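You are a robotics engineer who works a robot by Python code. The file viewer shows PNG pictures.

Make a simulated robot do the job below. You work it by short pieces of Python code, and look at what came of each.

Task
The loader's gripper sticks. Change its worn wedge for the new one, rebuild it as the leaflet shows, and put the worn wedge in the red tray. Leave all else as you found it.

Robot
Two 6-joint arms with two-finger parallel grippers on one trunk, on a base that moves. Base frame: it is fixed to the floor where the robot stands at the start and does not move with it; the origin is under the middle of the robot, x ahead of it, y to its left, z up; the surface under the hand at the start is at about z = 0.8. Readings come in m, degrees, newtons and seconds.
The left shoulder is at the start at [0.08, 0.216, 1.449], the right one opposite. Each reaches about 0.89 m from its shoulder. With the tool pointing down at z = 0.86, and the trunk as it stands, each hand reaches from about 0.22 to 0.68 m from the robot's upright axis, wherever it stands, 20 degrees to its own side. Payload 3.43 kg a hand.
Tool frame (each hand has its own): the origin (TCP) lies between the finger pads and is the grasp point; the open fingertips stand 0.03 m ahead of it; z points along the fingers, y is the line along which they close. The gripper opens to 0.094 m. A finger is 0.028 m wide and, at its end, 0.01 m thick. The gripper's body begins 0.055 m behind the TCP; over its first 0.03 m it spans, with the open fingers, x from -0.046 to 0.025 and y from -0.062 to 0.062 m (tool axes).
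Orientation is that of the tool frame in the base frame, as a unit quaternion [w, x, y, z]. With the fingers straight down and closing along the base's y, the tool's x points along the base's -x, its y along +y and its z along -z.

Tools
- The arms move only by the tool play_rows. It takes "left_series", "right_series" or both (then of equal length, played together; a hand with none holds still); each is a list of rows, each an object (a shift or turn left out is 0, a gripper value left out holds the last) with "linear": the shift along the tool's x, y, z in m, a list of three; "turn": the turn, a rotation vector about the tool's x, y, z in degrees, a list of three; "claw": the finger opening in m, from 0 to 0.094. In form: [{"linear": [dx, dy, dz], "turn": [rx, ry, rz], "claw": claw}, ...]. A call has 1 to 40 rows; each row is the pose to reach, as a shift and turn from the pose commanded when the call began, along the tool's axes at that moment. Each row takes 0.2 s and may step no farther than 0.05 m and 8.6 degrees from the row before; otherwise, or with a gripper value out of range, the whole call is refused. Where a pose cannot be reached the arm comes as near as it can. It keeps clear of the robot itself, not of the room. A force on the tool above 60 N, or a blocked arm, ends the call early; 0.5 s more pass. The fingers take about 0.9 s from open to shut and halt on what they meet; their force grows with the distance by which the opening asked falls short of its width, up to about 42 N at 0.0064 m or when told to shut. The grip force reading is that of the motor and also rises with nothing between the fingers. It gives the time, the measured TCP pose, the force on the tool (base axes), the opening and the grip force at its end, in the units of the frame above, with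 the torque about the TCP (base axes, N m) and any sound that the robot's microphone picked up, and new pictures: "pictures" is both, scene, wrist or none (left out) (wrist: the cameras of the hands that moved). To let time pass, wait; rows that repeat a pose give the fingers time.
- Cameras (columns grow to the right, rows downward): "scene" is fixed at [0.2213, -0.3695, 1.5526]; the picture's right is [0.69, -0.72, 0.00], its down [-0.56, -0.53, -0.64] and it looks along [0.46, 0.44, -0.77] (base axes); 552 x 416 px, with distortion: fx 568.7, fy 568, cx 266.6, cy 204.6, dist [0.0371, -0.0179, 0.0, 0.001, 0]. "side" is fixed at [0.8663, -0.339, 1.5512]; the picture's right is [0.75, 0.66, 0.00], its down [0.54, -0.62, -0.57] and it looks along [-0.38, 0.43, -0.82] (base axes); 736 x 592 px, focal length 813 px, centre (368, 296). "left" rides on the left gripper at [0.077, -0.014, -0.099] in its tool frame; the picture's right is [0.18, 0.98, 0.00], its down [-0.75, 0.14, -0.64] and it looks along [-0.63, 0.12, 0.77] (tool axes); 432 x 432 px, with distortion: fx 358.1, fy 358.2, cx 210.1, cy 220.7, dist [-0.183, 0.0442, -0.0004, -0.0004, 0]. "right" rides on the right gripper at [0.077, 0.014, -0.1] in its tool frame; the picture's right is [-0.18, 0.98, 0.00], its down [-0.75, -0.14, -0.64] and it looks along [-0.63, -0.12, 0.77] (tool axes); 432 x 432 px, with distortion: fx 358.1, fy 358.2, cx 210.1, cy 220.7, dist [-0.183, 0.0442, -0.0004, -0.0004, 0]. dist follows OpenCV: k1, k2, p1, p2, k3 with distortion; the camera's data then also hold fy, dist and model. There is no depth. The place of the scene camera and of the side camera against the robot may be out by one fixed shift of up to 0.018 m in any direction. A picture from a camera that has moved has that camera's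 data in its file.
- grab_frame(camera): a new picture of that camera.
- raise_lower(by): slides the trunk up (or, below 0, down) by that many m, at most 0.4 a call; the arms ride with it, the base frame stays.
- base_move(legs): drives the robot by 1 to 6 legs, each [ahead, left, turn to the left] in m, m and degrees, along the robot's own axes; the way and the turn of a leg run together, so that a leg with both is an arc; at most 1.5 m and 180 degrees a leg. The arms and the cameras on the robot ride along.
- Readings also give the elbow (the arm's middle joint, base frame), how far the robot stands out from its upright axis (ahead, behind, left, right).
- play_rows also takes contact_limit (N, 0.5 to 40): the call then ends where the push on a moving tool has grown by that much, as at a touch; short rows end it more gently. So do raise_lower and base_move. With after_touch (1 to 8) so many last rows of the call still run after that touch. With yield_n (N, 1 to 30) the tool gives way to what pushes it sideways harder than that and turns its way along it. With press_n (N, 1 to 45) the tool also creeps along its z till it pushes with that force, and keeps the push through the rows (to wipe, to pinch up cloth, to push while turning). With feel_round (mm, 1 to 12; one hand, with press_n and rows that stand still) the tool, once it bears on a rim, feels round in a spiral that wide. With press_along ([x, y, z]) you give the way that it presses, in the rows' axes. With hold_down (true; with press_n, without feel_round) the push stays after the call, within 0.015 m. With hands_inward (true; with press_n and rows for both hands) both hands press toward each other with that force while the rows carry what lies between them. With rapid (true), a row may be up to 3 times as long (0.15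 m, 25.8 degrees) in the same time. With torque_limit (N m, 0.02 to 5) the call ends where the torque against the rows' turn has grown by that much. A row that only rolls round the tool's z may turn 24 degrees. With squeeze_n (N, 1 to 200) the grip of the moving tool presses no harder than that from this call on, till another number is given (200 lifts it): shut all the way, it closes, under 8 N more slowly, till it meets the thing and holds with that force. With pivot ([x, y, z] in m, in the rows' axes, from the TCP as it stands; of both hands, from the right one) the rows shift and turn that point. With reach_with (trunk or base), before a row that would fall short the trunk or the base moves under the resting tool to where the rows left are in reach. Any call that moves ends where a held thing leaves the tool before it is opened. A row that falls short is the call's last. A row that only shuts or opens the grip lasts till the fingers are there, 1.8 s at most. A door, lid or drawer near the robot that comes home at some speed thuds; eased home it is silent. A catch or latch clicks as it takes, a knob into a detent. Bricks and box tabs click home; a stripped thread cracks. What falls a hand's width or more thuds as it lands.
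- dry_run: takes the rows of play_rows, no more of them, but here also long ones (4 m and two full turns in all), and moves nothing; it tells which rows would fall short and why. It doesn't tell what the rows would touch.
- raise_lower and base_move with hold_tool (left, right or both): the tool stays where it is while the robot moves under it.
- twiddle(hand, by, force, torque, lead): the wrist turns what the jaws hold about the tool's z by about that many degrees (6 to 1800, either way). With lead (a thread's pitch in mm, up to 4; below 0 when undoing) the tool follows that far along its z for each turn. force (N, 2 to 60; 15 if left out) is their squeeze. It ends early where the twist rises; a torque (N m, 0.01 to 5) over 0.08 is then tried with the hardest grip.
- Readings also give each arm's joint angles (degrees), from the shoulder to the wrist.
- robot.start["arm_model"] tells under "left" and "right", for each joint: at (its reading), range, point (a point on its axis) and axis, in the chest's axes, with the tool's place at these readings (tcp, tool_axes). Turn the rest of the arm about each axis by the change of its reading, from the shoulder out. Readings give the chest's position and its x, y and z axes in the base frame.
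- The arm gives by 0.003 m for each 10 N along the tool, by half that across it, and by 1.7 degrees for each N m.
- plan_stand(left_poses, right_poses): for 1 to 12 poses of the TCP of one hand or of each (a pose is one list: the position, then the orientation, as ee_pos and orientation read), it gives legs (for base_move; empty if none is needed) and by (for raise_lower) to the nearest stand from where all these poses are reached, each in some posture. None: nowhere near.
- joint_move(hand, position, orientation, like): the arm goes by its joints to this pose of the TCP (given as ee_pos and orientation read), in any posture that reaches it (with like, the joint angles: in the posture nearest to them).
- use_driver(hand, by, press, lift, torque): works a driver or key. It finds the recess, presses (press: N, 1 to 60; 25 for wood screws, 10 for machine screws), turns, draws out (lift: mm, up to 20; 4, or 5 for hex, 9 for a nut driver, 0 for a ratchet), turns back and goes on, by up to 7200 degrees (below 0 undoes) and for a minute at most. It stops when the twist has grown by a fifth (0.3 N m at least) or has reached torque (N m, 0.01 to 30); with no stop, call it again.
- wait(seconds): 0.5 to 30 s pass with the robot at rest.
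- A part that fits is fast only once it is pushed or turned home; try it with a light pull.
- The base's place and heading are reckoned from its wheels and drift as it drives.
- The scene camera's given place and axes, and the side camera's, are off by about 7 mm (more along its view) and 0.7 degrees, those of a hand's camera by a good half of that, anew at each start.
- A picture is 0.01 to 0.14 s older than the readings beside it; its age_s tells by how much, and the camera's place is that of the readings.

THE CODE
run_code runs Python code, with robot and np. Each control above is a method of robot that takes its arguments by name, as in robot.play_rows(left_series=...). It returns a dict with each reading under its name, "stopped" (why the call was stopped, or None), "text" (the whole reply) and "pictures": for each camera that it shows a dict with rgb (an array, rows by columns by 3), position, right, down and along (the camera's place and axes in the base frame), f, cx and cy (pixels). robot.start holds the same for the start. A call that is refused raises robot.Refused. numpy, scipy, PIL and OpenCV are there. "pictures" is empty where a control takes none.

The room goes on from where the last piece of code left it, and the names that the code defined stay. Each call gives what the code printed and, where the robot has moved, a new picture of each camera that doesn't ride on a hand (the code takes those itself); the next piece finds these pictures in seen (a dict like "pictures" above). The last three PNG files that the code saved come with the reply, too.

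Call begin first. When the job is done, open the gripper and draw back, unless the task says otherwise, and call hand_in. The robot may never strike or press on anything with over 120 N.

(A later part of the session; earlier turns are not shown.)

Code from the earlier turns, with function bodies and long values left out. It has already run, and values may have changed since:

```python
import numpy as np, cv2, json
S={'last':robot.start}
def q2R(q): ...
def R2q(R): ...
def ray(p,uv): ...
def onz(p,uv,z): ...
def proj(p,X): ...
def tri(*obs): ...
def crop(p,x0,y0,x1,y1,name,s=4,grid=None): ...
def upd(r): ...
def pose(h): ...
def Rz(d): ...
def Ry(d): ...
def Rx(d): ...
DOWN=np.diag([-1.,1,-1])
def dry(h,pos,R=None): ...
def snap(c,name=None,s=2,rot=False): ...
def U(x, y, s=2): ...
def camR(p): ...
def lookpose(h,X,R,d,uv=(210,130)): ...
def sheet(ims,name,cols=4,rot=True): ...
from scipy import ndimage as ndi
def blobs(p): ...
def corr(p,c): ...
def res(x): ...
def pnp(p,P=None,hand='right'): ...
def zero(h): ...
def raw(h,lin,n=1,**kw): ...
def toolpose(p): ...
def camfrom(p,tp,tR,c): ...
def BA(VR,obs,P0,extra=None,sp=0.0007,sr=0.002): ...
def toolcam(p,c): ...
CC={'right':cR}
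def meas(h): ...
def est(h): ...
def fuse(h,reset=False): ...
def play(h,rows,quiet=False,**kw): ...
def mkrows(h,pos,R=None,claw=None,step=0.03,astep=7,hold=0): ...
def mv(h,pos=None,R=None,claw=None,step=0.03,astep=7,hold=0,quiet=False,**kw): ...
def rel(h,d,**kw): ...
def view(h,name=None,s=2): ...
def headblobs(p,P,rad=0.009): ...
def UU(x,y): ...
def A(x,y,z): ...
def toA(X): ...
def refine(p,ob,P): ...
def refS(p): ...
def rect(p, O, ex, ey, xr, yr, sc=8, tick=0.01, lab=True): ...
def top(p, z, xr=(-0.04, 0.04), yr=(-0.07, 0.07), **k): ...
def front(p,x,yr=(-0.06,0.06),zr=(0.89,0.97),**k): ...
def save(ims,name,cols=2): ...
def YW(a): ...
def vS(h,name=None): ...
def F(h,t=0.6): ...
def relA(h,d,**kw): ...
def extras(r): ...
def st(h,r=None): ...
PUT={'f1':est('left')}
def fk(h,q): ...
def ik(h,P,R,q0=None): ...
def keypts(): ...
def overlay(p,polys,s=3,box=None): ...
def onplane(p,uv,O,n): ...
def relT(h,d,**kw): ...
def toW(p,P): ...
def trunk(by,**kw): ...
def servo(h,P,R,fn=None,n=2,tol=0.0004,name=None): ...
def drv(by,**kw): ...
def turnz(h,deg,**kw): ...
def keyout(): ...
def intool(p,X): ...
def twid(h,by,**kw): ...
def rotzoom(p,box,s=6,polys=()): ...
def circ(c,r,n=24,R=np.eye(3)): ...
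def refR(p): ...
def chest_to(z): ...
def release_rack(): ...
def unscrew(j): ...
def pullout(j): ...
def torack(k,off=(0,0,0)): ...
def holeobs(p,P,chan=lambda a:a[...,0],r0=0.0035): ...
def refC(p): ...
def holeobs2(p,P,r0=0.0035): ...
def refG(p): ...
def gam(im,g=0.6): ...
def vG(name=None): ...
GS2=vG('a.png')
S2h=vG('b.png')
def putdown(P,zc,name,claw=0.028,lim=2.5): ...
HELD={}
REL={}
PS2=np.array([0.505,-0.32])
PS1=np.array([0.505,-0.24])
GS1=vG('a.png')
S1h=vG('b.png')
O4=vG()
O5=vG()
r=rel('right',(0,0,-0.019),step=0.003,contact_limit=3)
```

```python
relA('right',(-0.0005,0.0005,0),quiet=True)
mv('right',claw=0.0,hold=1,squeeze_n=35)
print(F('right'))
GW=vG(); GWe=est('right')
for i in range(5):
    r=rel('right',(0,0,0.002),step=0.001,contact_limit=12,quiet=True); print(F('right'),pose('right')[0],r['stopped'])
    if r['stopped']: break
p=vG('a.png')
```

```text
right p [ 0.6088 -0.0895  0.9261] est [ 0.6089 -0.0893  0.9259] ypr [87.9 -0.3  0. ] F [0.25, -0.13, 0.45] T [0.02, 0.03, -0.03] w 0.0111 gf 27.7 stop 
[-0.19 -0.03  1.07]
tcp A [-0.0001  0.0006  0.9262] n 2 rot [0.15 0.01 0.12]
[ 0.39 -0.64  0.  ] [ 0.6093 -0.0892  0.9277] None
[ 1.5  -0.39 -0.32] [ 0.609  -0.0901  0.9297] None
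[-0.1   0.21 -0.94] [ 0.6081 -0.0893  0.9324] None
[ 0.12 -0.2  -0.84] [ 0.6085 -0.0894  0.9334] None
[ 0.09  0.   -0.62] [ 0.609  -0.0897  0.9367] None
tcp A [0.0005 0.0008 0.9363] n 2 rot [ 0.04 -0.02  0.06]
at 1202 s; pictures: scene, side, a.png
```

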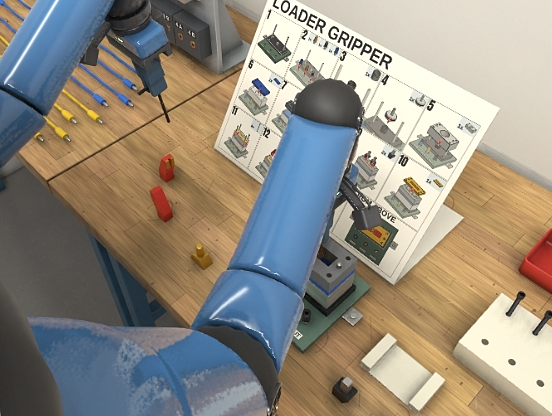

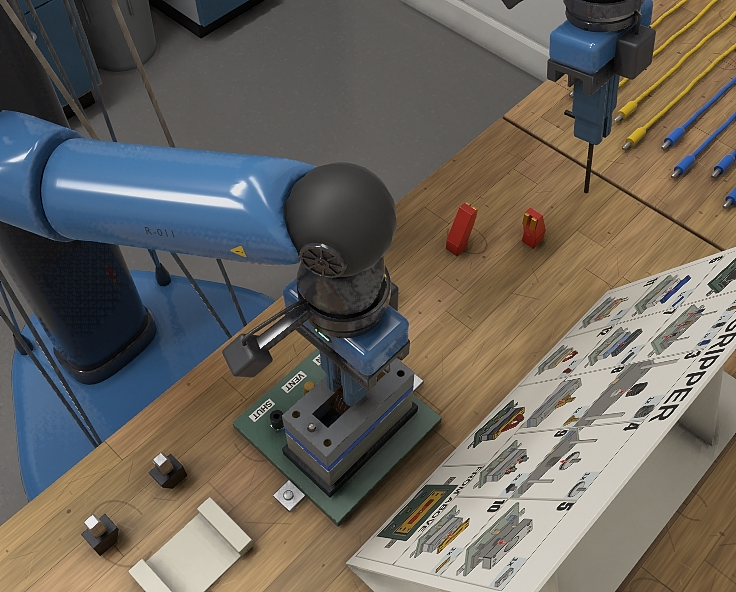

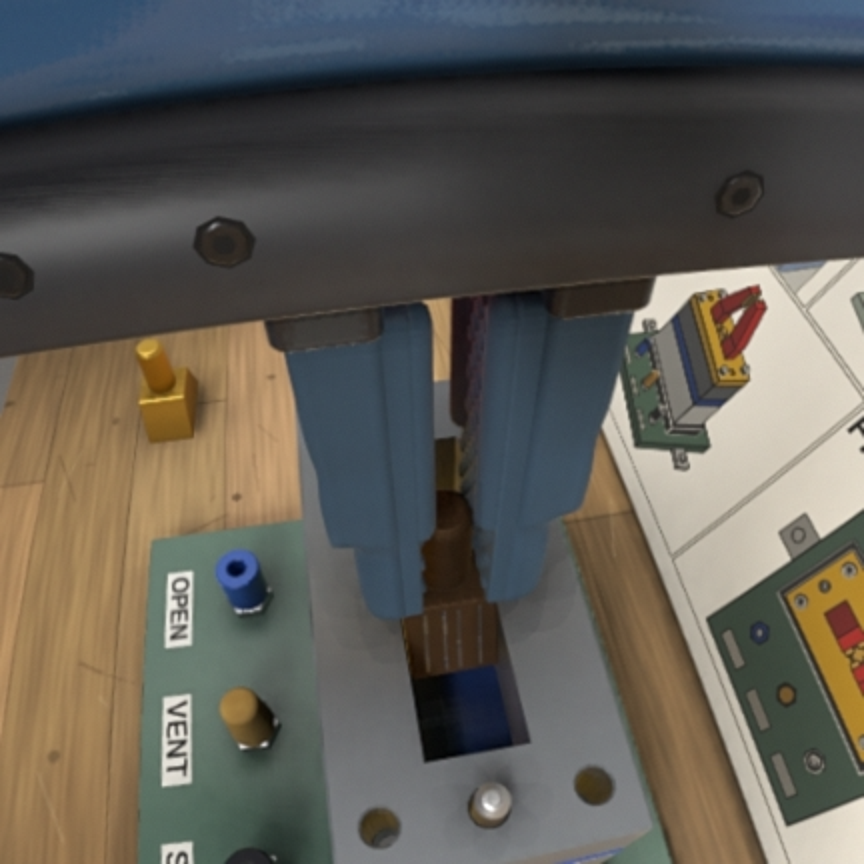

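```python
r=rel('right',(0,0,0.028),step=0.003,contact_limit=5); assert not r['stopped']
Wold=vG()
rel('right',(0,0,0.015),quiet=True)
mv('right',A(0,-0.06,0.98),step=0.02,quiet=True)
P0=vG('a.png')
mv('right',[0.68,-0.30,1.0],step=0.02,quiet=True)
mv('right',[0.78,-0.36,1.0],Ry(-20)@YW(0),step=0.02)
TR=view('right','b.png')
```

```text
right p [ 0.6079 -0.0892  0.9652] est [ 0.6087 -0.0894  0.9641] ypr [87.9 -0.2  0. ] F [0.3, 0.5, 0.1] T [0.04, 0.01, 0.0] w 0.0111 gf 28.0 stop 
tcp A [-0.0001  0.0007  0.9647] n 1 rot [0.05 0.01 0.06]
tcp A [-0.0007 -0.0582  0.9797] n 1 rot [0.07 0.06 0.03]
right p [ 0.7798 -0.3601  1.0007] est [ 0.78   -0.36    1.0001] ypr [ -2.8 -20.2   0.7] F [0.6, 1.1, -1.2] T [-0.01, -0.02, -0.06] w 0.0111 gf 28.6 stop
at 1214 s; pictures: scene, side, a.png, b.png
```

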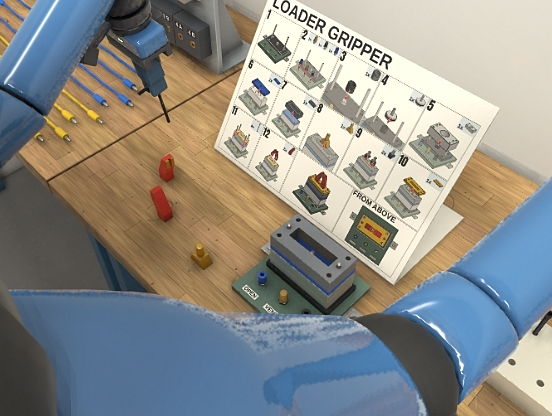

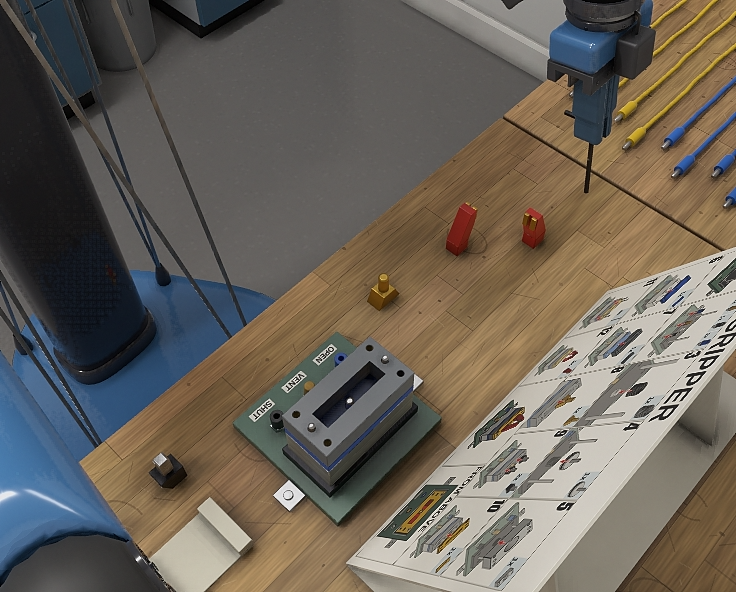

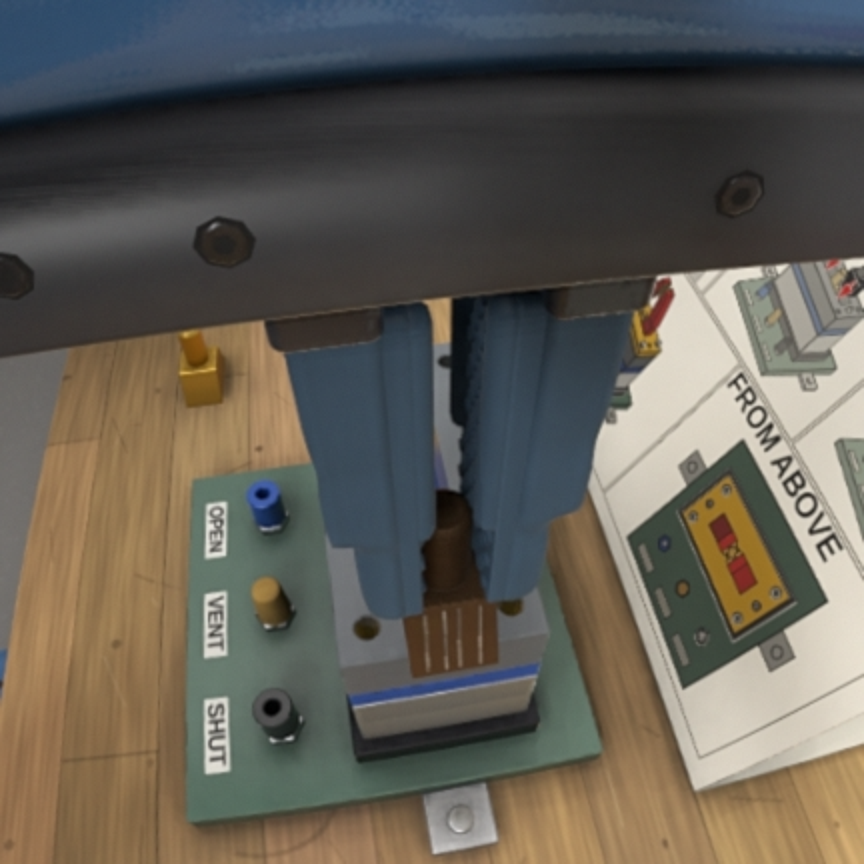

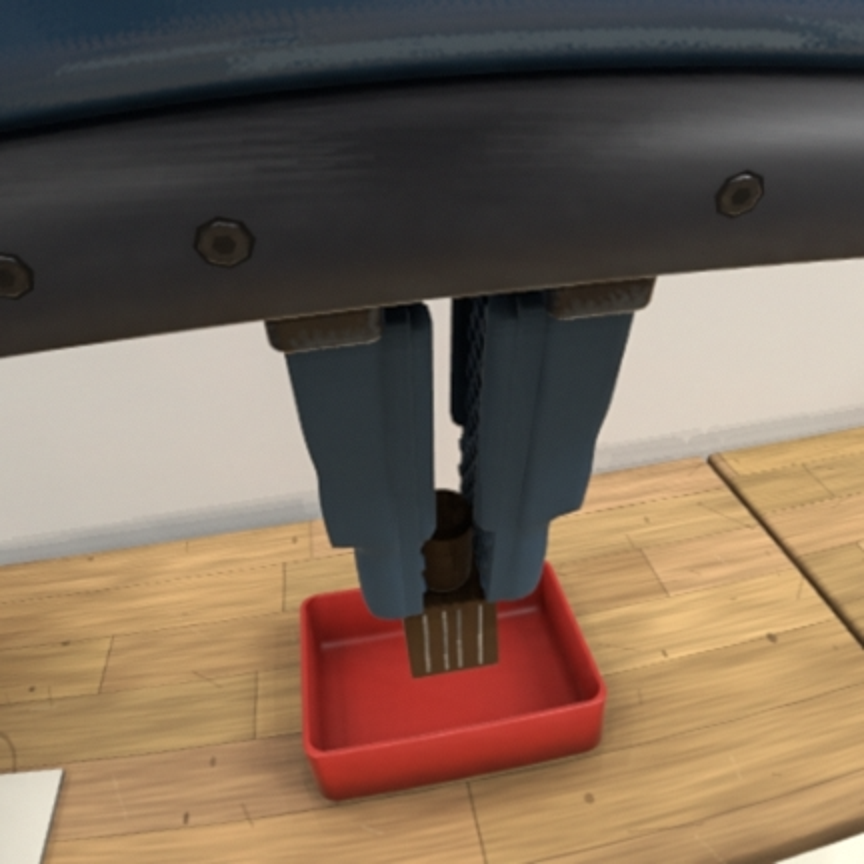

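```python
print([onz(TR,U(*a),0.8) for a in [(325,800),(600,746)]])
for z in (0.825,0.83): print([onz(TR,U(*a),z) for a in [(307,754),(606,697),(303,598),(547,560)]])
ch=np.array(S['last']['chest position'])
def ikz(h,P,R,cz,q0): 
    return ik(h,np.array(P)+[0,0,S['last']['chest position'][2]-cz],R,q0)
for pit,cz in [(-15,1.25),(-20,1.27),(-20,1.30),(-25,1.30),(-25,1.33)]:
    R=Ry(pit)@YW(0); P=np.array([0.888,-0.375,0.808])-R[:,2]*0.056
    print(pit,cz,P,ikz('right',P,R,cz,[5,40,0,40,0,-60,0]),'cam',P+R@[0.11,0.014,-0.085])
print(ik('left',[0.62,0.34,1.17],Ry(-50)@DOWN))
```

```text
[array([ 0.8483, -0.311 ,  0.8   ]), array([ 0.8437, -0.4267,  0.8   ])]
[array([ 0.8542, -0.309 ,  0.825 ]), array([ 0.8493, -0.4299,  0.825 ]), array([ 0.9432, -0.3126,  0.825 ]), array([ 0.9356, -0.4339,  0.825 ])]
[array([ 0.8506, -0.3097,  0.83  ]), array([ 0.8458, -0.4281,  0.83  ]), array([ 0.9377, -0.3132,  0.83  ]), array([ 0.9303, -0.4321,  0.83  ])]
-15 1.25 [ 0.8735 -0.375   0.8621] (array([  7.7,  64.3,   0. ,  20.3,   2.1, -69.8,  -5.9]), 0.0) cam [ 0.7459 -0.3566  0.9159]
-20 1.27 [ 0.8688 -0.375   0.8606] (array([  7.9,  54.4,  -0. ,  35.8,   2.9, -70.4,  -6.2]), 0.0) cam [ 0.737  -0.3566  0.9031]
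-20 1.3 [ 0.8688 -0.375   0.8606] (array([  7.9,  57.3,  -0. ,  24.5,   3.1, -62. ,  -6.6]), 0.0) cam [ 0.737  -0.3566  0.9031]
-25 1.3 [ 0.8643 -0.375   0.8588] (array([  8.2,  48.6,   0. ,  40.2,   3.9, -64.1,  -6.9]), 0.0) cam [ 0.7293 -0.3566  0.8896]
-25 1.33 [ 0.8643 -0.375   0.8588] (array([  8.2,  51.1,  -0. ,  29.7,   4.2, -56.1,  -7.5]), 0.0) cam [ 0.7293 -0.3566  0.8896]
(array([ 33.9,  10.7,  -0. , 125.1,  25.3, -91. , -22.9]), 0.0)
at 1214 s; pictures: none, as the robot has not moved
```

```python
LPARK=est('left')
mv('left',[0.66,0.33,1.06],Ry(-35)@DOWN)
mv('left',[0.64,0.34,1.17],Ry(-50)@DOWN)
mv('right',[0.80,-0.37,1.0],Ry(-20)@YW(90),step=0.02)
r=upd(robot.raise_lower(by=-0.17,hold_tool='right')); print(extras(r),r['stopped'],r['chest position'])
fuse('left',True);fuse('right',True); st('left'); st('right')
R=Ry(-20)@YW(90); PT=np.array([0.895,-0.372,0.806])-R[:,2]*0.056
dry('right',PT,R)
view('right','a.png')
```

```text
left p [0.6603 0.3323 1.0612] est [0.6601 0.3306 1.0603] ypr [  0. -35.   0.] F [0.1, -0.4, -0.3] T [0.01, -0.04, 0.04] w 0.0042 gf 41.4 stop 
left p [0.6403 0.3422 1.1715] est [0.6401 0.3404 1.1703] ypr [  0.3 -49.5  -0.1] F [-0.2, -0.6, -0.6] T [0.02, 0.03, 0.05] w 0.0042 gf 42.3 stop 
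right p [ 0.7994 -0.3708  0.9986] est [ 0.7999 -0.3701  0.9998] ypr [ 87.9  -0.5 -19.7] F [-1.0, 0.1, -1.3] T [0.03, 0.01, 0.01] w 0.0111 gf 28.5 stop 
[] None [0.0908, -0.0732, 1.28]
left p [0.6406 0.3418 1.0008] est [0.6406 0.3418 1.0008] ypr [  0.3 -49.5  -0.1] F [-0.6, 0.1, -0.5] T [-0.03, 0.0, 0.01] w 0.0042 gf 41.9 stop 
right p [ 0.7989 -0.369   1.0003] est [ 0.7989 -0.369   1.0003] ypr [ 87.6  -0.6 -19.7] F [0.5, 0.4, -1.0] T [0.01, 0.02, -0.02] w 0.0111 gf 28.4 stop 
every row is in reach
at 1223 s; pictures: scene, side, a.png
```

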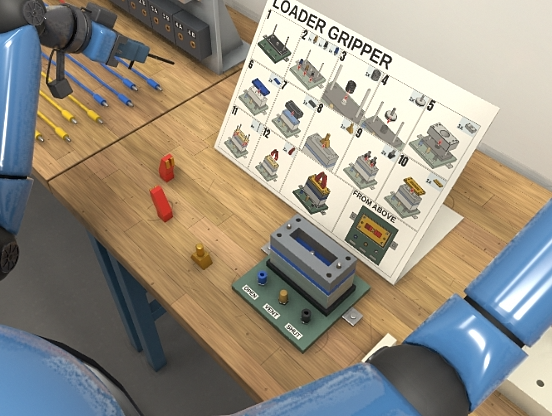

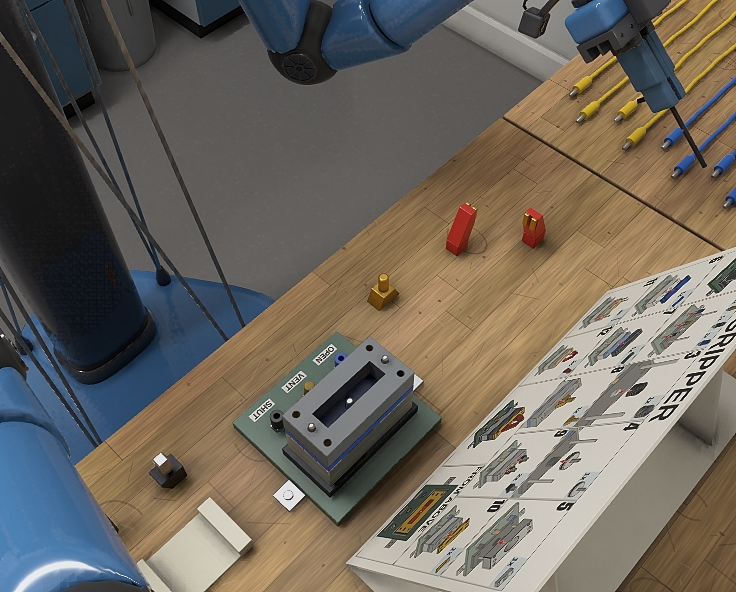

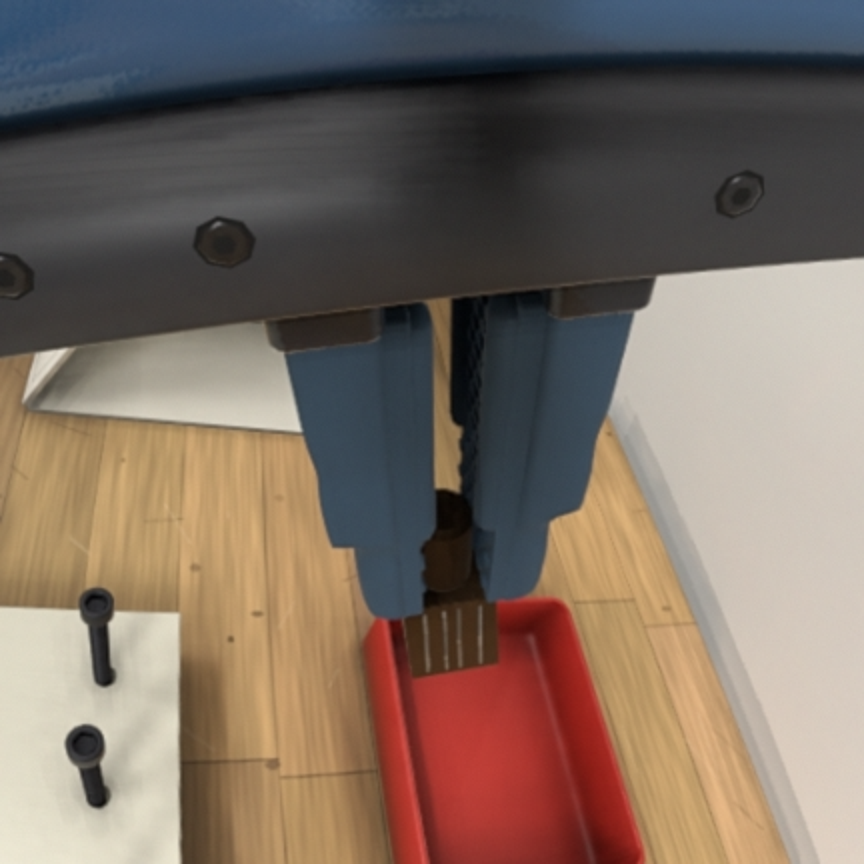

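```python
mv('right',PT+[-0.005,0,0.06],R,step=0.02)
mv('right',PT+[0,0,0.015],R,step=0.005,contact_limit=3)
r=mv('right',PT+[0,0,-0.008],R,step=0.0015,contact_limit=2.5)
print(F('right'))
view('right','a.png')
```

```text
right p [ 0.8706 -0.3724  0.9181] est [ 0.8707 -0.3722  0.9184] ypr [ 88.1  -0.7 -20.2] F [-0.1, -0.3, -1.0] T [0.0, 0.01, 0.05] w 0.0111 gf 28.6 stop 
right p [ 0.8769 -0.3719  0.8736] est [ 0.8762 -0.372   0.8736] ypr [ 88.1  -0.7 -20.2] F [0.8, 0.6, -1.1] T [-0.01, 0.0, -0.02] w 0.0111 gf 28.2 stop 
right p [ 0.8767 -0.3726  0.8611] est [ 0.8767 -0.3726  0.8611] ypr [ 87.6  -0.9 -19.9] F [-0.3, 0.4, -0.8] T [-0.02, -0.04, 0.01] w 0.0112 gf 28.3 stop stopped in row 12 (right hand): the force on the tool changed by as much as was asked; the
[ 0.07  0.1  -0.98]
at 1231 s; pictures: scene, side, a.png
```

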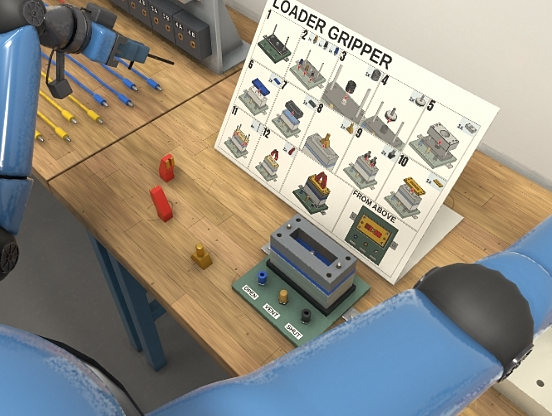

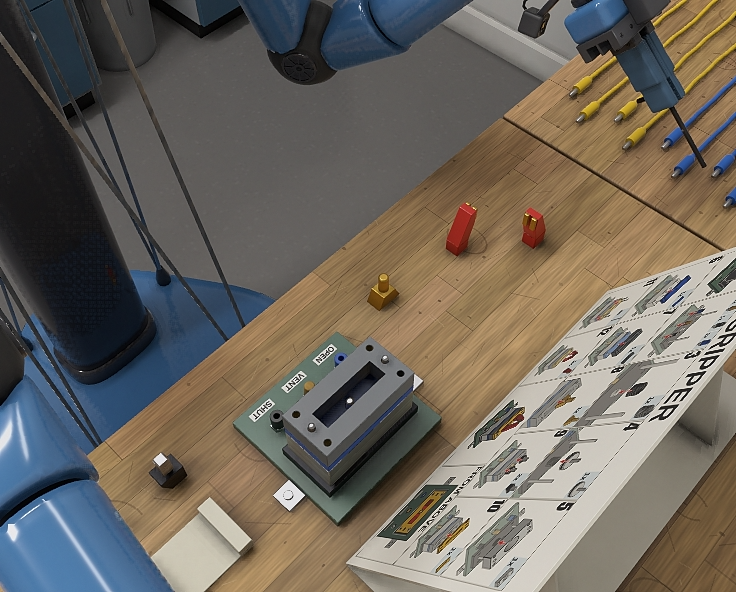

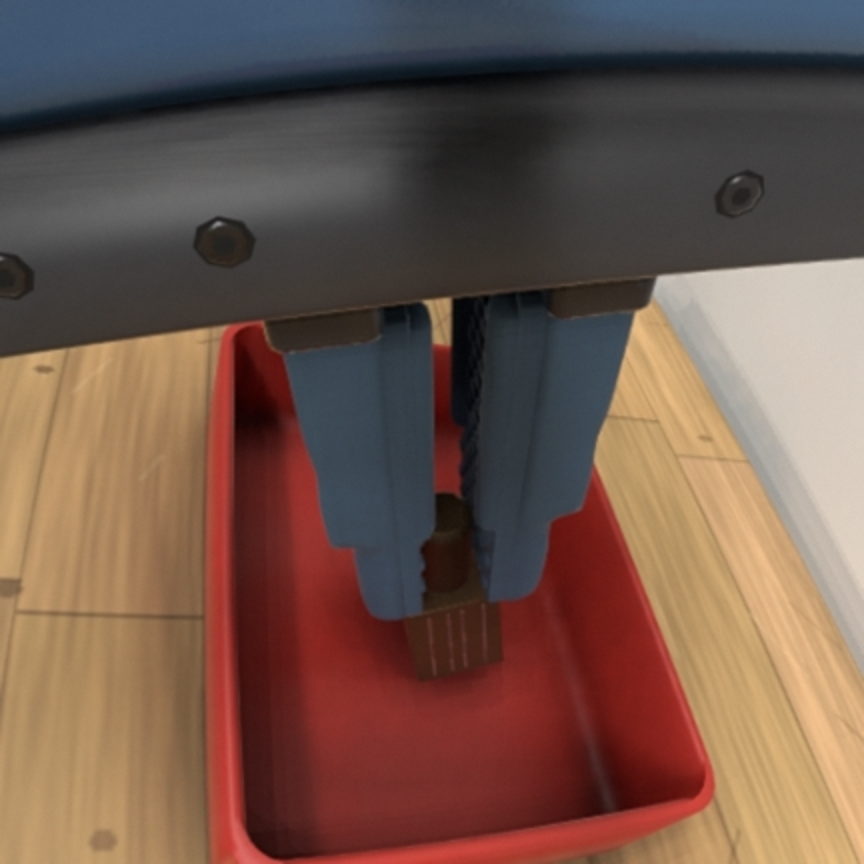

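```python
rel('right',(0,0,-0.0005),quiet=True)
mv('right',claw=0.015,hold=1,quiet=True)
mv('right',claw=0.028,hold=1)
relT('right',(0,0,-0.02),step=0.005,quiet=True)
mv('right',PT+[-0.02,0,0.08],R,step=0.015)
view('right','a.png')
mv('right',[0.79,-0.37,1.0],R,step=0.02)
r=upd(robot.raise_lower(by=0.17,hold_tool='right')); print(extras(r),r['stopped'],r['chest position'])
fuse('left',True);fuse('right',True)
mv('left',[0.66,0.33,1.06],Ry(-35)@DOWN)
mv('left',[0.62,0.30,1.02],Ry(-12)@DOWN)
mv('right',[0.64,-0.22,1.0],YW(90))
mv('right',A(0,-0.012,0.955),YW(90),claw=0.06)
P1=vG()
mv('right',A(0.03,0,0.955),YW(0),claw=0.094)
P2=vG()
save([gam(top(q,z,sc=7,tick=0.005)) for z in (0.870,0.880) for q in (P1,P2)],'b.png')
```

```text
right p [ 0.8781 -0.373   0.8606] est [ 0.8773 -0.3728  0.8607] ypr [ 87.6  -0.9 -19.9] F [0.22, 0.12, -0.18] T [-0.03, -0.02, 0.04] w 0.0281 gf 0.3 stop 
right p [ 0.8551 -0.3737  0.9384] est [ 0.8557 -0.3723  0.9386] ypr [ 88.1  -1.  -19.9] F [0.7, 0.4, 0.6] T [0.01, 0.01, 0.02] w 0.0281 gf 0.1 stop 
right p [ 0.788  -0.3692  1.0007] est [ 0.7897 -0.3699  1.0001] ypr [ 88.1  -0.8 -20. ] F [-0.8, -0.4, -0.3] T [0.0, 0.01, -0.04] w 0.0281 gf 0.0 stop 
[] None [0.0905, -0.0744, 1.4497]
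left p [0.6598 0.3287 1.0604] est [0.6599 0.3294 1.0602] ypr [ -0.  -35.2   0.1] F [-0.5, 1.4, 0.6] T [-0.03, 0.01, 0.0] w 0.0042 gf 42.0 stop 
left p [0.6215 0.2988 1.021 ] est [0.6205 0.2996 1.0203] ypr [  0.  -11.8  -0.2] F [-0.3, -1.0, -0.5] T [-0.02, 0.0, 0.01] w 0.0042 gf 42.1 stop 
right p [ 0.6425 -0.2203  0.9995] est [ 0.6412 -0.2202  0.9998] ypr [87.7  0.2 -0.3] F [0.4, 0.5, -0.5] T [0.02, 0.01, -0.02] w 0.0281 gf 0.0 stop 
right p [ 0.6064 -0.1025  0.9556] est [ 0.6078 -0.1022  0.9552] ypr [87.6  0.1  0.1] F [0.7, -0.5, 0.6] T [-0.04, -0.01, 0.01] w 0.0603 gf 0.0 stop 
tcp A [-0.0003 -0.0121  0.9553] n 4 rot [ 0.1   0.08 -0.02]
right p [ 0.6396 -0.0917  0.9544] est [ 0.6391 -0.0913  0.9548] ypr [-2.4  0.   0. ] F [0.1, 0.5, -0.2] T [-0.02, -0.01, -0.02] w 0.0937 gf 0.0 stop 
tcp A [ 0.0299 -0.0016  0.9548] n 3 rot [ 0.2  -0.02  0.12]
at 1251 s; pictures: scene, side, a.png, b.png
```

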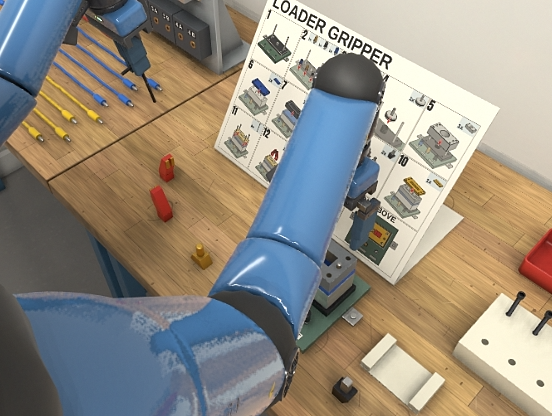

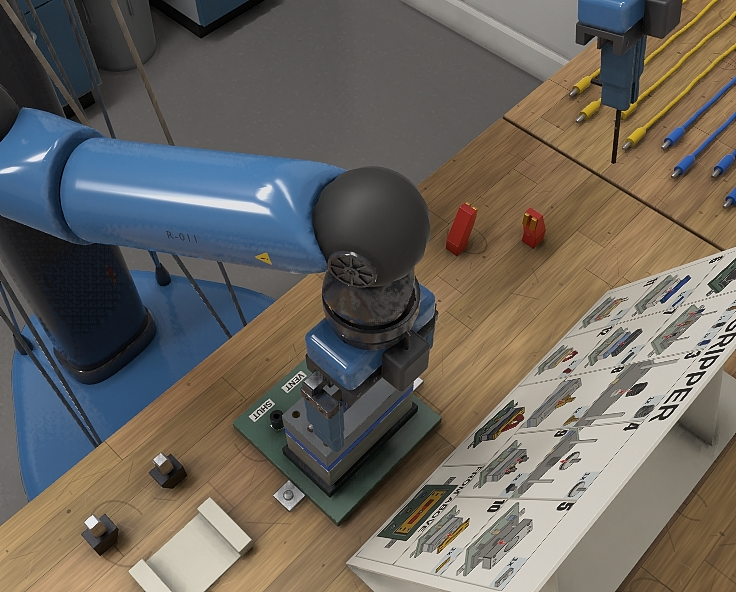

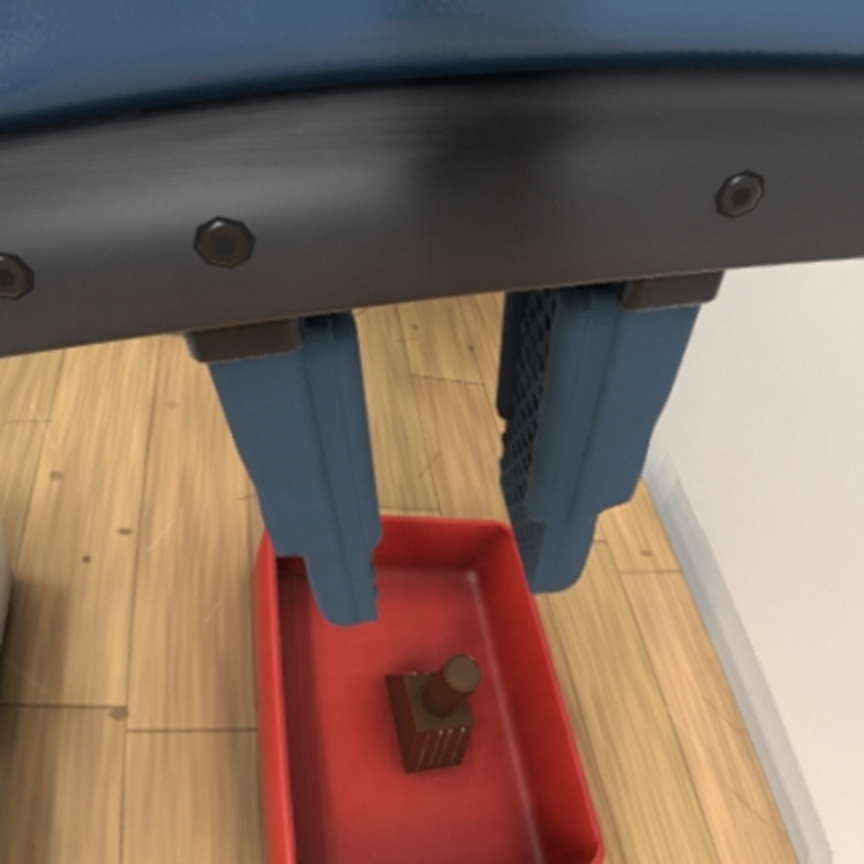

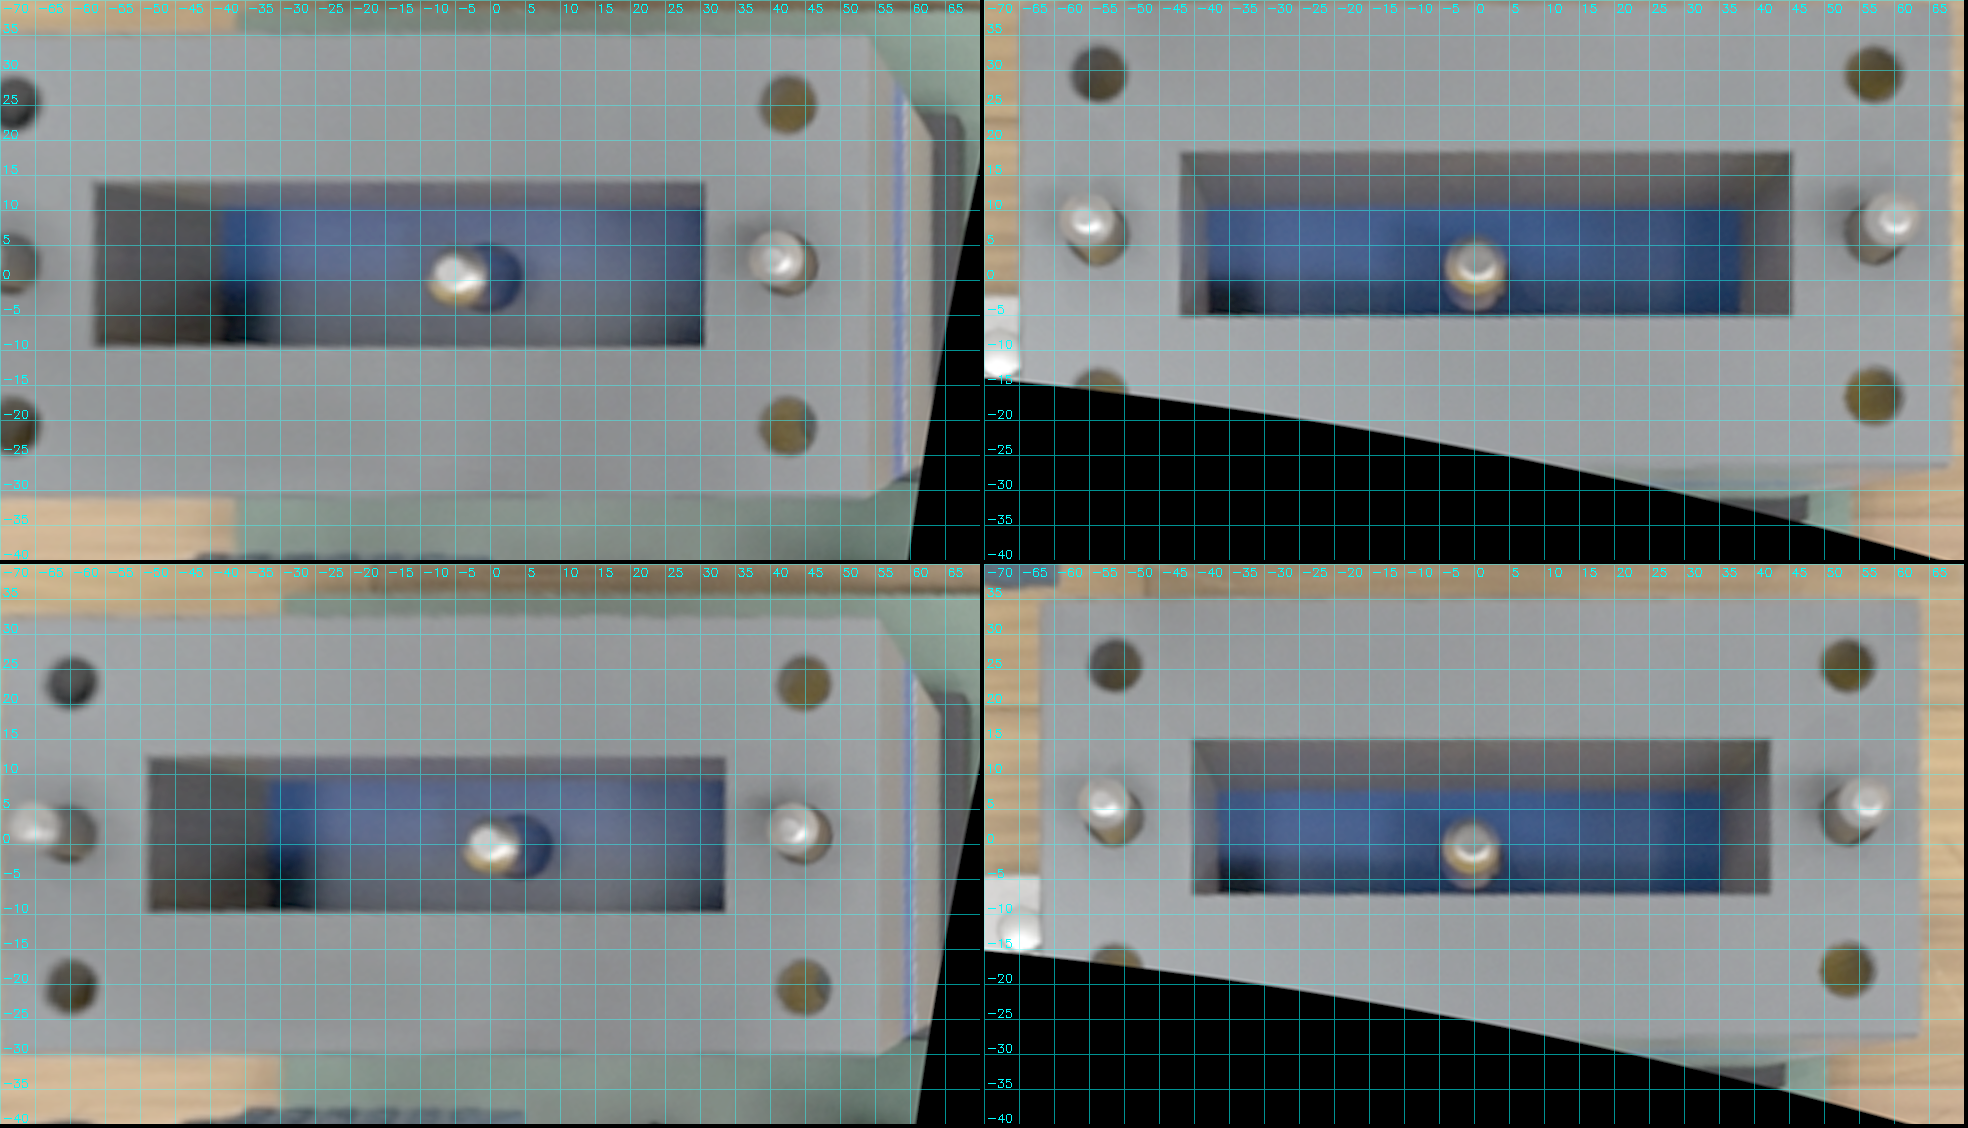

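```python
mv('right',A(-0.03,0.06,0.97),YW(45),claw=0.045,quiet=True)
mv('right',[0.52,0.06,0.93],YW(90),quiet=True)
mv('right',[0.52,0.06,0.885],YW(90))
N1=view('right')
def ttop(p,z,xr=(-0.03,0.03),yr=(-0.03,0.03),sc=10):  # tool-frame plane z; right=-y_tool, up=-x_tool
    return rect(toolcam(p,CC[p['hand']]),[0,0,z],[0,-1,0],[-1,0,0],yr,xr,sc=sc,tick=0.005)
zt=N1['tp'][2]
save([ttop(N1,zt-0.8),ttop(N1,zt-0.8368),gam(ttop(Wold,0.056)),gam(ttop(Wold,0.0192))],'a.png')
```

```text
right p [0.5208 0.0611 0.8859] est [0.5201 0.0602 0.8851] ypr [87.6 -0.1 -0.2] F [0.5, 1.0, 0.7] T [-0.01, -0.01, -0.04] w 0.045 gf 0.1 stop
at 1256 s; pictures: scene, side, a.png
```

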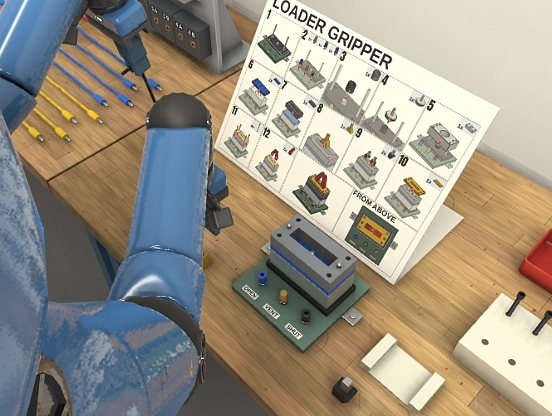

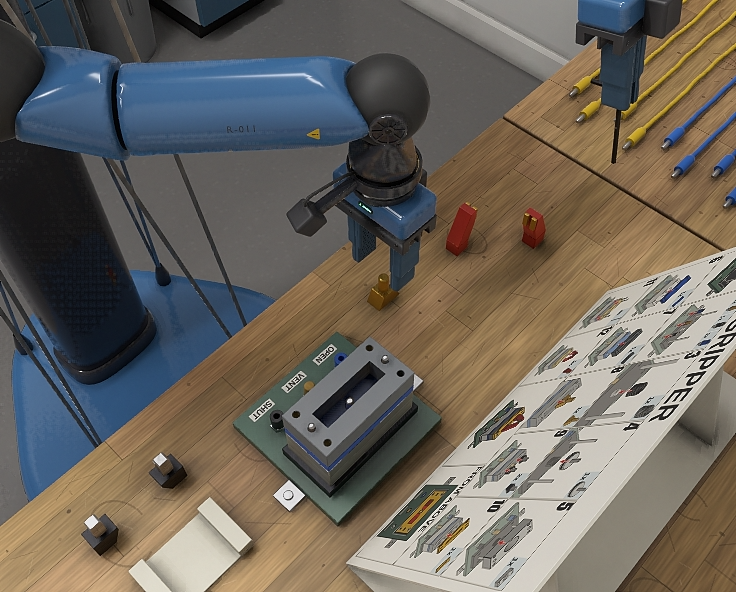

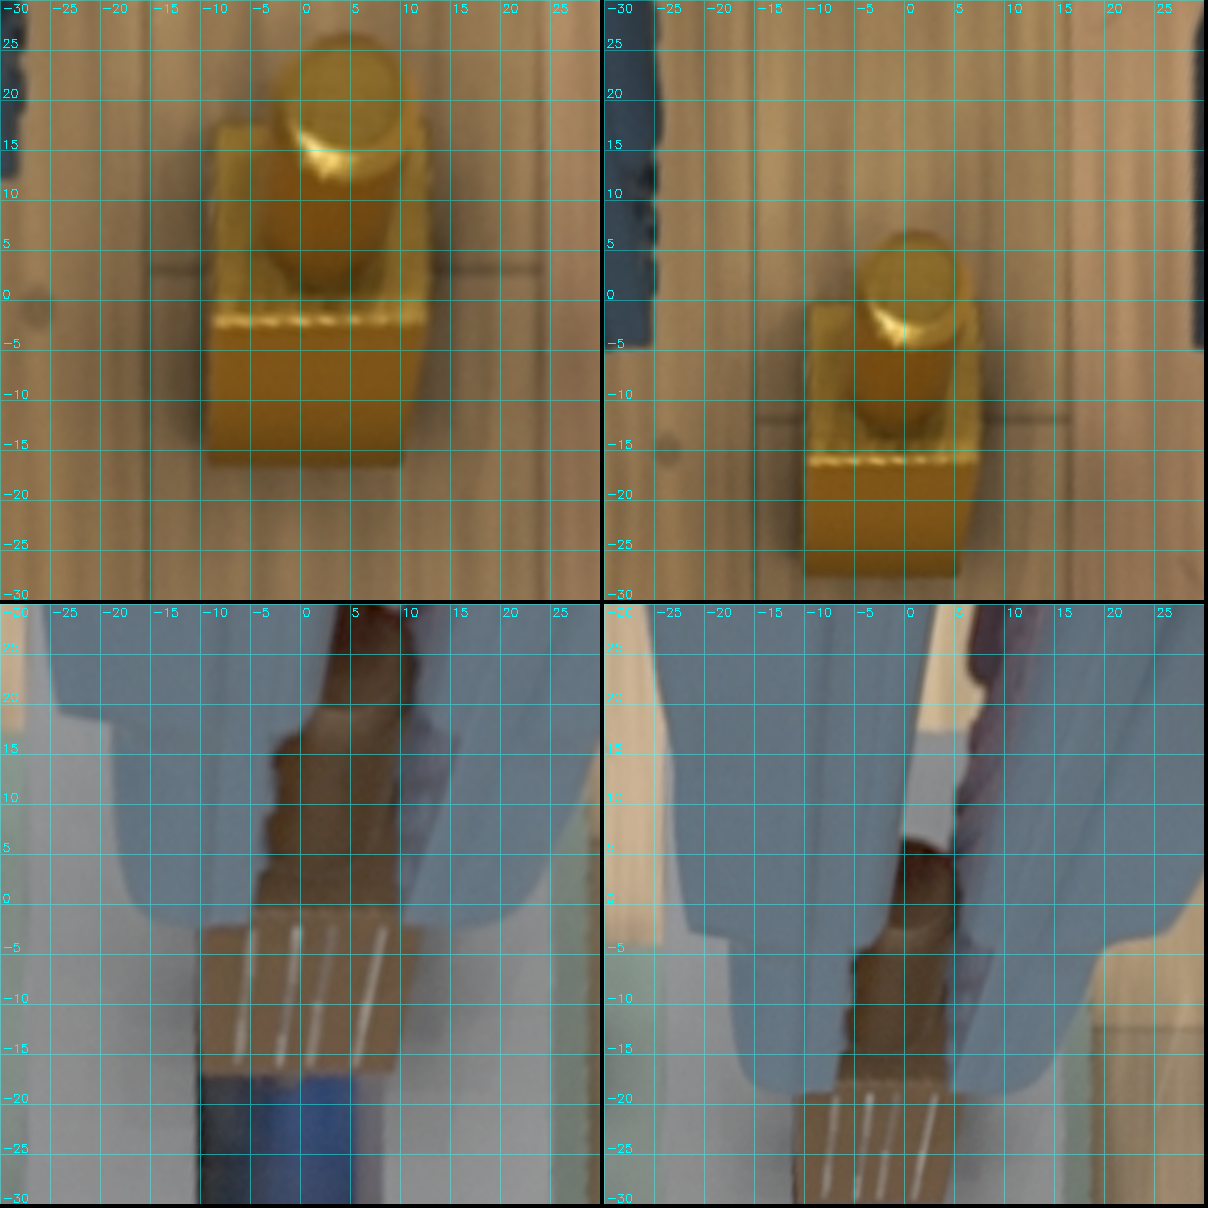

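```python
relT('right',(-0.0002,-0.0005,0),claw=0.028,quiet=True)
mv('right',est('right')[0]*[1,1,0]+[0,0,0.8555],step=0.005,contact_limit=3)
N2=view('right')
mv('right',claw=0.0,hold=1,squeeze_n=35)
N3=view('right')
rel('right',(0,0,0.04),step=0.01,quiet=True)
mv('right',[0.53,0.04,0.98],step=0.02,quiet=True)
mv('right',A(0,0,0.975),YW(90),step=0.015,quiet=True)
mv('right',A(0,0,0.958),YW(90),step=0.005)
N4=vG()
save([gam(ttop(q,0.056)) for q in (N2,N3,N4,Wold)],'a.png')
```

```text
right p [0.5196 0.0607 0.8557] est [0.5205 0.0605 0.8555] ypr [87.6 -0.2 -0.2] F [1.1, 0.1, -0.8] T [0.02, 0.02, 0.01] w 0.0283 gf 0.0 stop 
right p [0.5191 0.0608 0.856 ] est [0.5203 0.0605 0.8556] ypr [87.6 -0.2  0. ] F [-0.19, 0.04, 0.73] T [0.01, 0.04, 0.0] w 0.0111 gf 29.4 stop 
right p [ 0.6106 -0.0893  0.9574] est [ 0.6092 -0.0899  0.9579] ypr [87.6 -0.1 -0.1] F [0.2, -0.7, -0.6] T [-0.01, 0.04, -0.06] w 0.0111 gf 29.8 stop 
tcp A [0.0015 0.0006 0.9581] n 1 rot [ 0.1  -0.03 -0.16]
at 1269 s; pictures: scene, side, a.png
```

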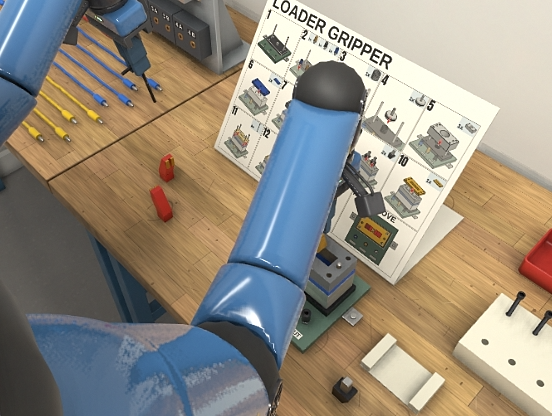

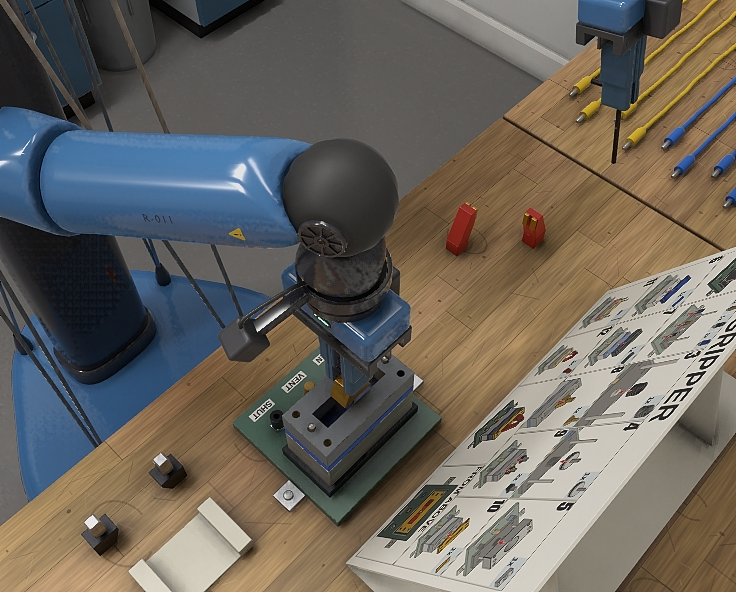

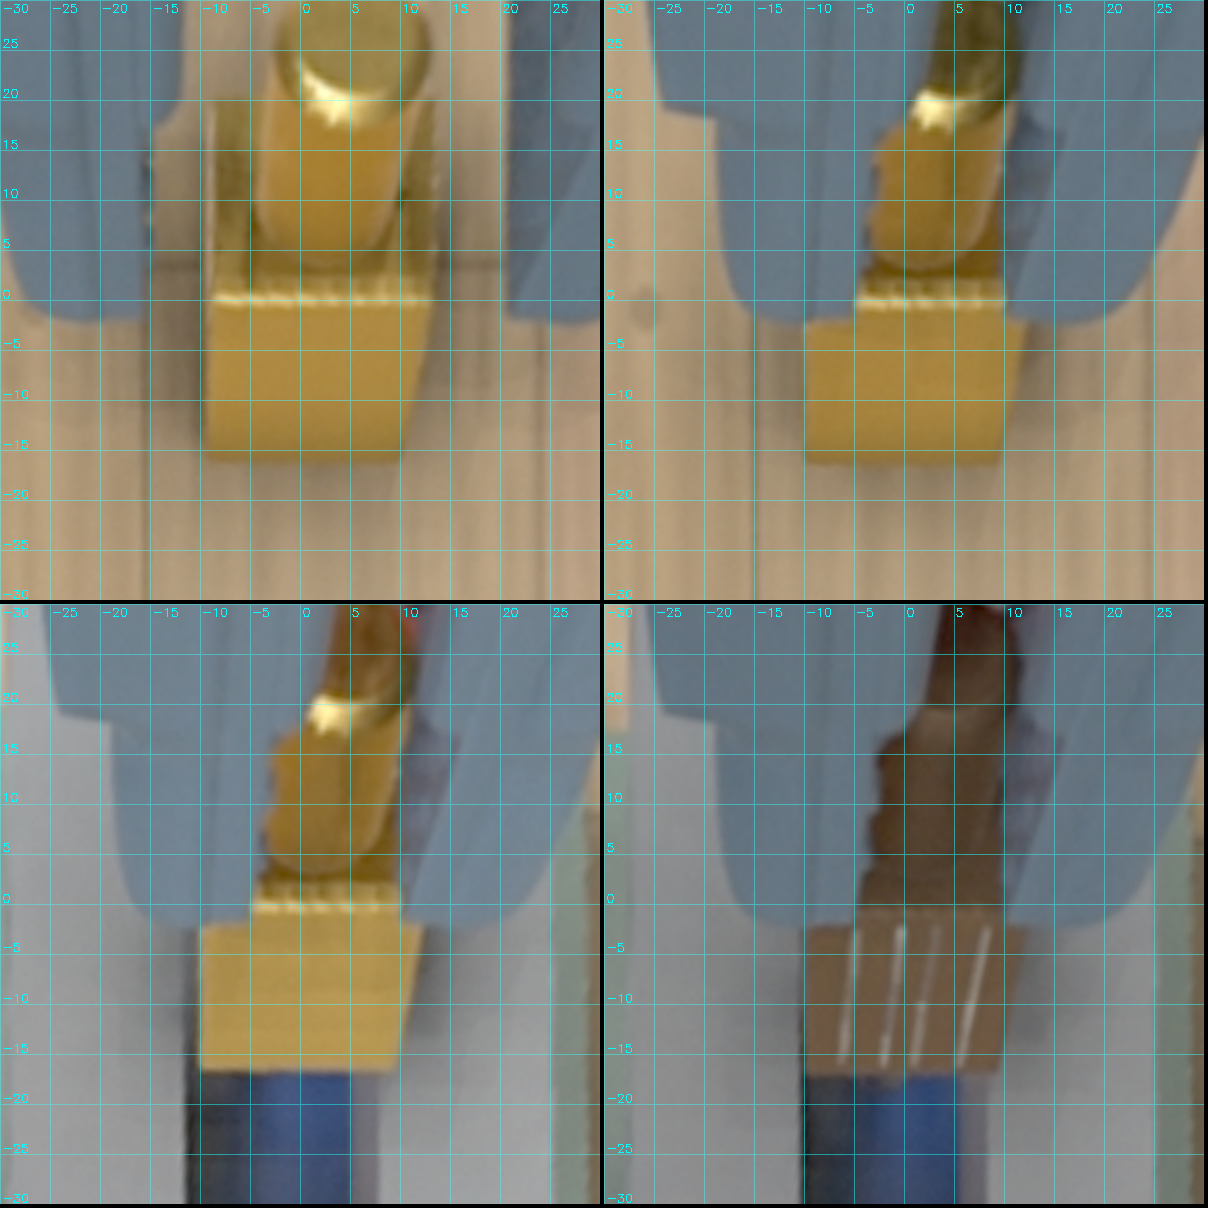

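```python
def holeobs2(p,P,r0=0.0035):
    out=[]; g=p['rgb'].astype(float)[...,2]
    for j,X in enumerate(P):
        u=proj(p,X)[0]
        if not(12<u[0]<420 and 12<u[1]<420): continue
        for it in range(2):
            m=np.zeros(g.shape,np.uint8); poly=proj(p,circ(X,r0+(0.002 if it==0 else 0.001)))
            if it: poly=poly+(c-u)
            cv2.fillPoly(m,[(poly*16).round().astype(np.int32)],1,shift=4); m=m>0
            ring=ndi.binary_dilation(m,iterations=2)&~m
            b=np.median(g[ring]); rr=np.median(p['rgb'][...,0][ring])
            dark=ndi.binary_fill_holes((g<0.75*b)&m)
            lab,n=ndi.label(dark)
            if n==0: break
            dark=lab==(np.argmax(np.bincount(lab.ravel())[1:])+1)
            if dark.sum()<0.2*m.sum(): n=0;break
            pts=cv2.convexHull(np.argwhere(dark)[:,::-1].astype(np.float32)); M=cv2.moments(pts); c=np.array([M['m10']/M['m00'],M['m01']/M['m00']])
        if n==0 or b<50 or np.percentile(g[ring],3)<0.75*b or abs(rr-b)>0.3*b: continue
        out.append((j,c[0],c[1]))
    return out
for q in (Wold,N4,GW,GS1,GS2): 
    q2=refG(q); print(q2['nob'],toA(q2['tp']))
relA('right',(-0.001,-0.0002,-0.005),step=0.002,quiet=True)
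N5=vG()
zt=N5['tp'][2]
save([gam(ttop(N5,zt-0.894,xr=(-0.06,0.01),sc=12)),gam(ttop(N5,0.056,xr=(-0.06,0.01),sc=12))],'a.png')
```

```text
1 [-0.0001  0.0006  0.9647]
1 [0.0014 0.0006 0.9581]
2 [-0.0001  0.0007  0.9262]
2 [0.0002 0.0222 0.9294]
2 [ 0.0001 -0.0228  0.9301]
tcp A [ 0.0008 -0.0004  0.9539] n 2 rot [ 0.1  -0.06 -0.11]
at 1270 s; pictures: scene, side, a.png
```

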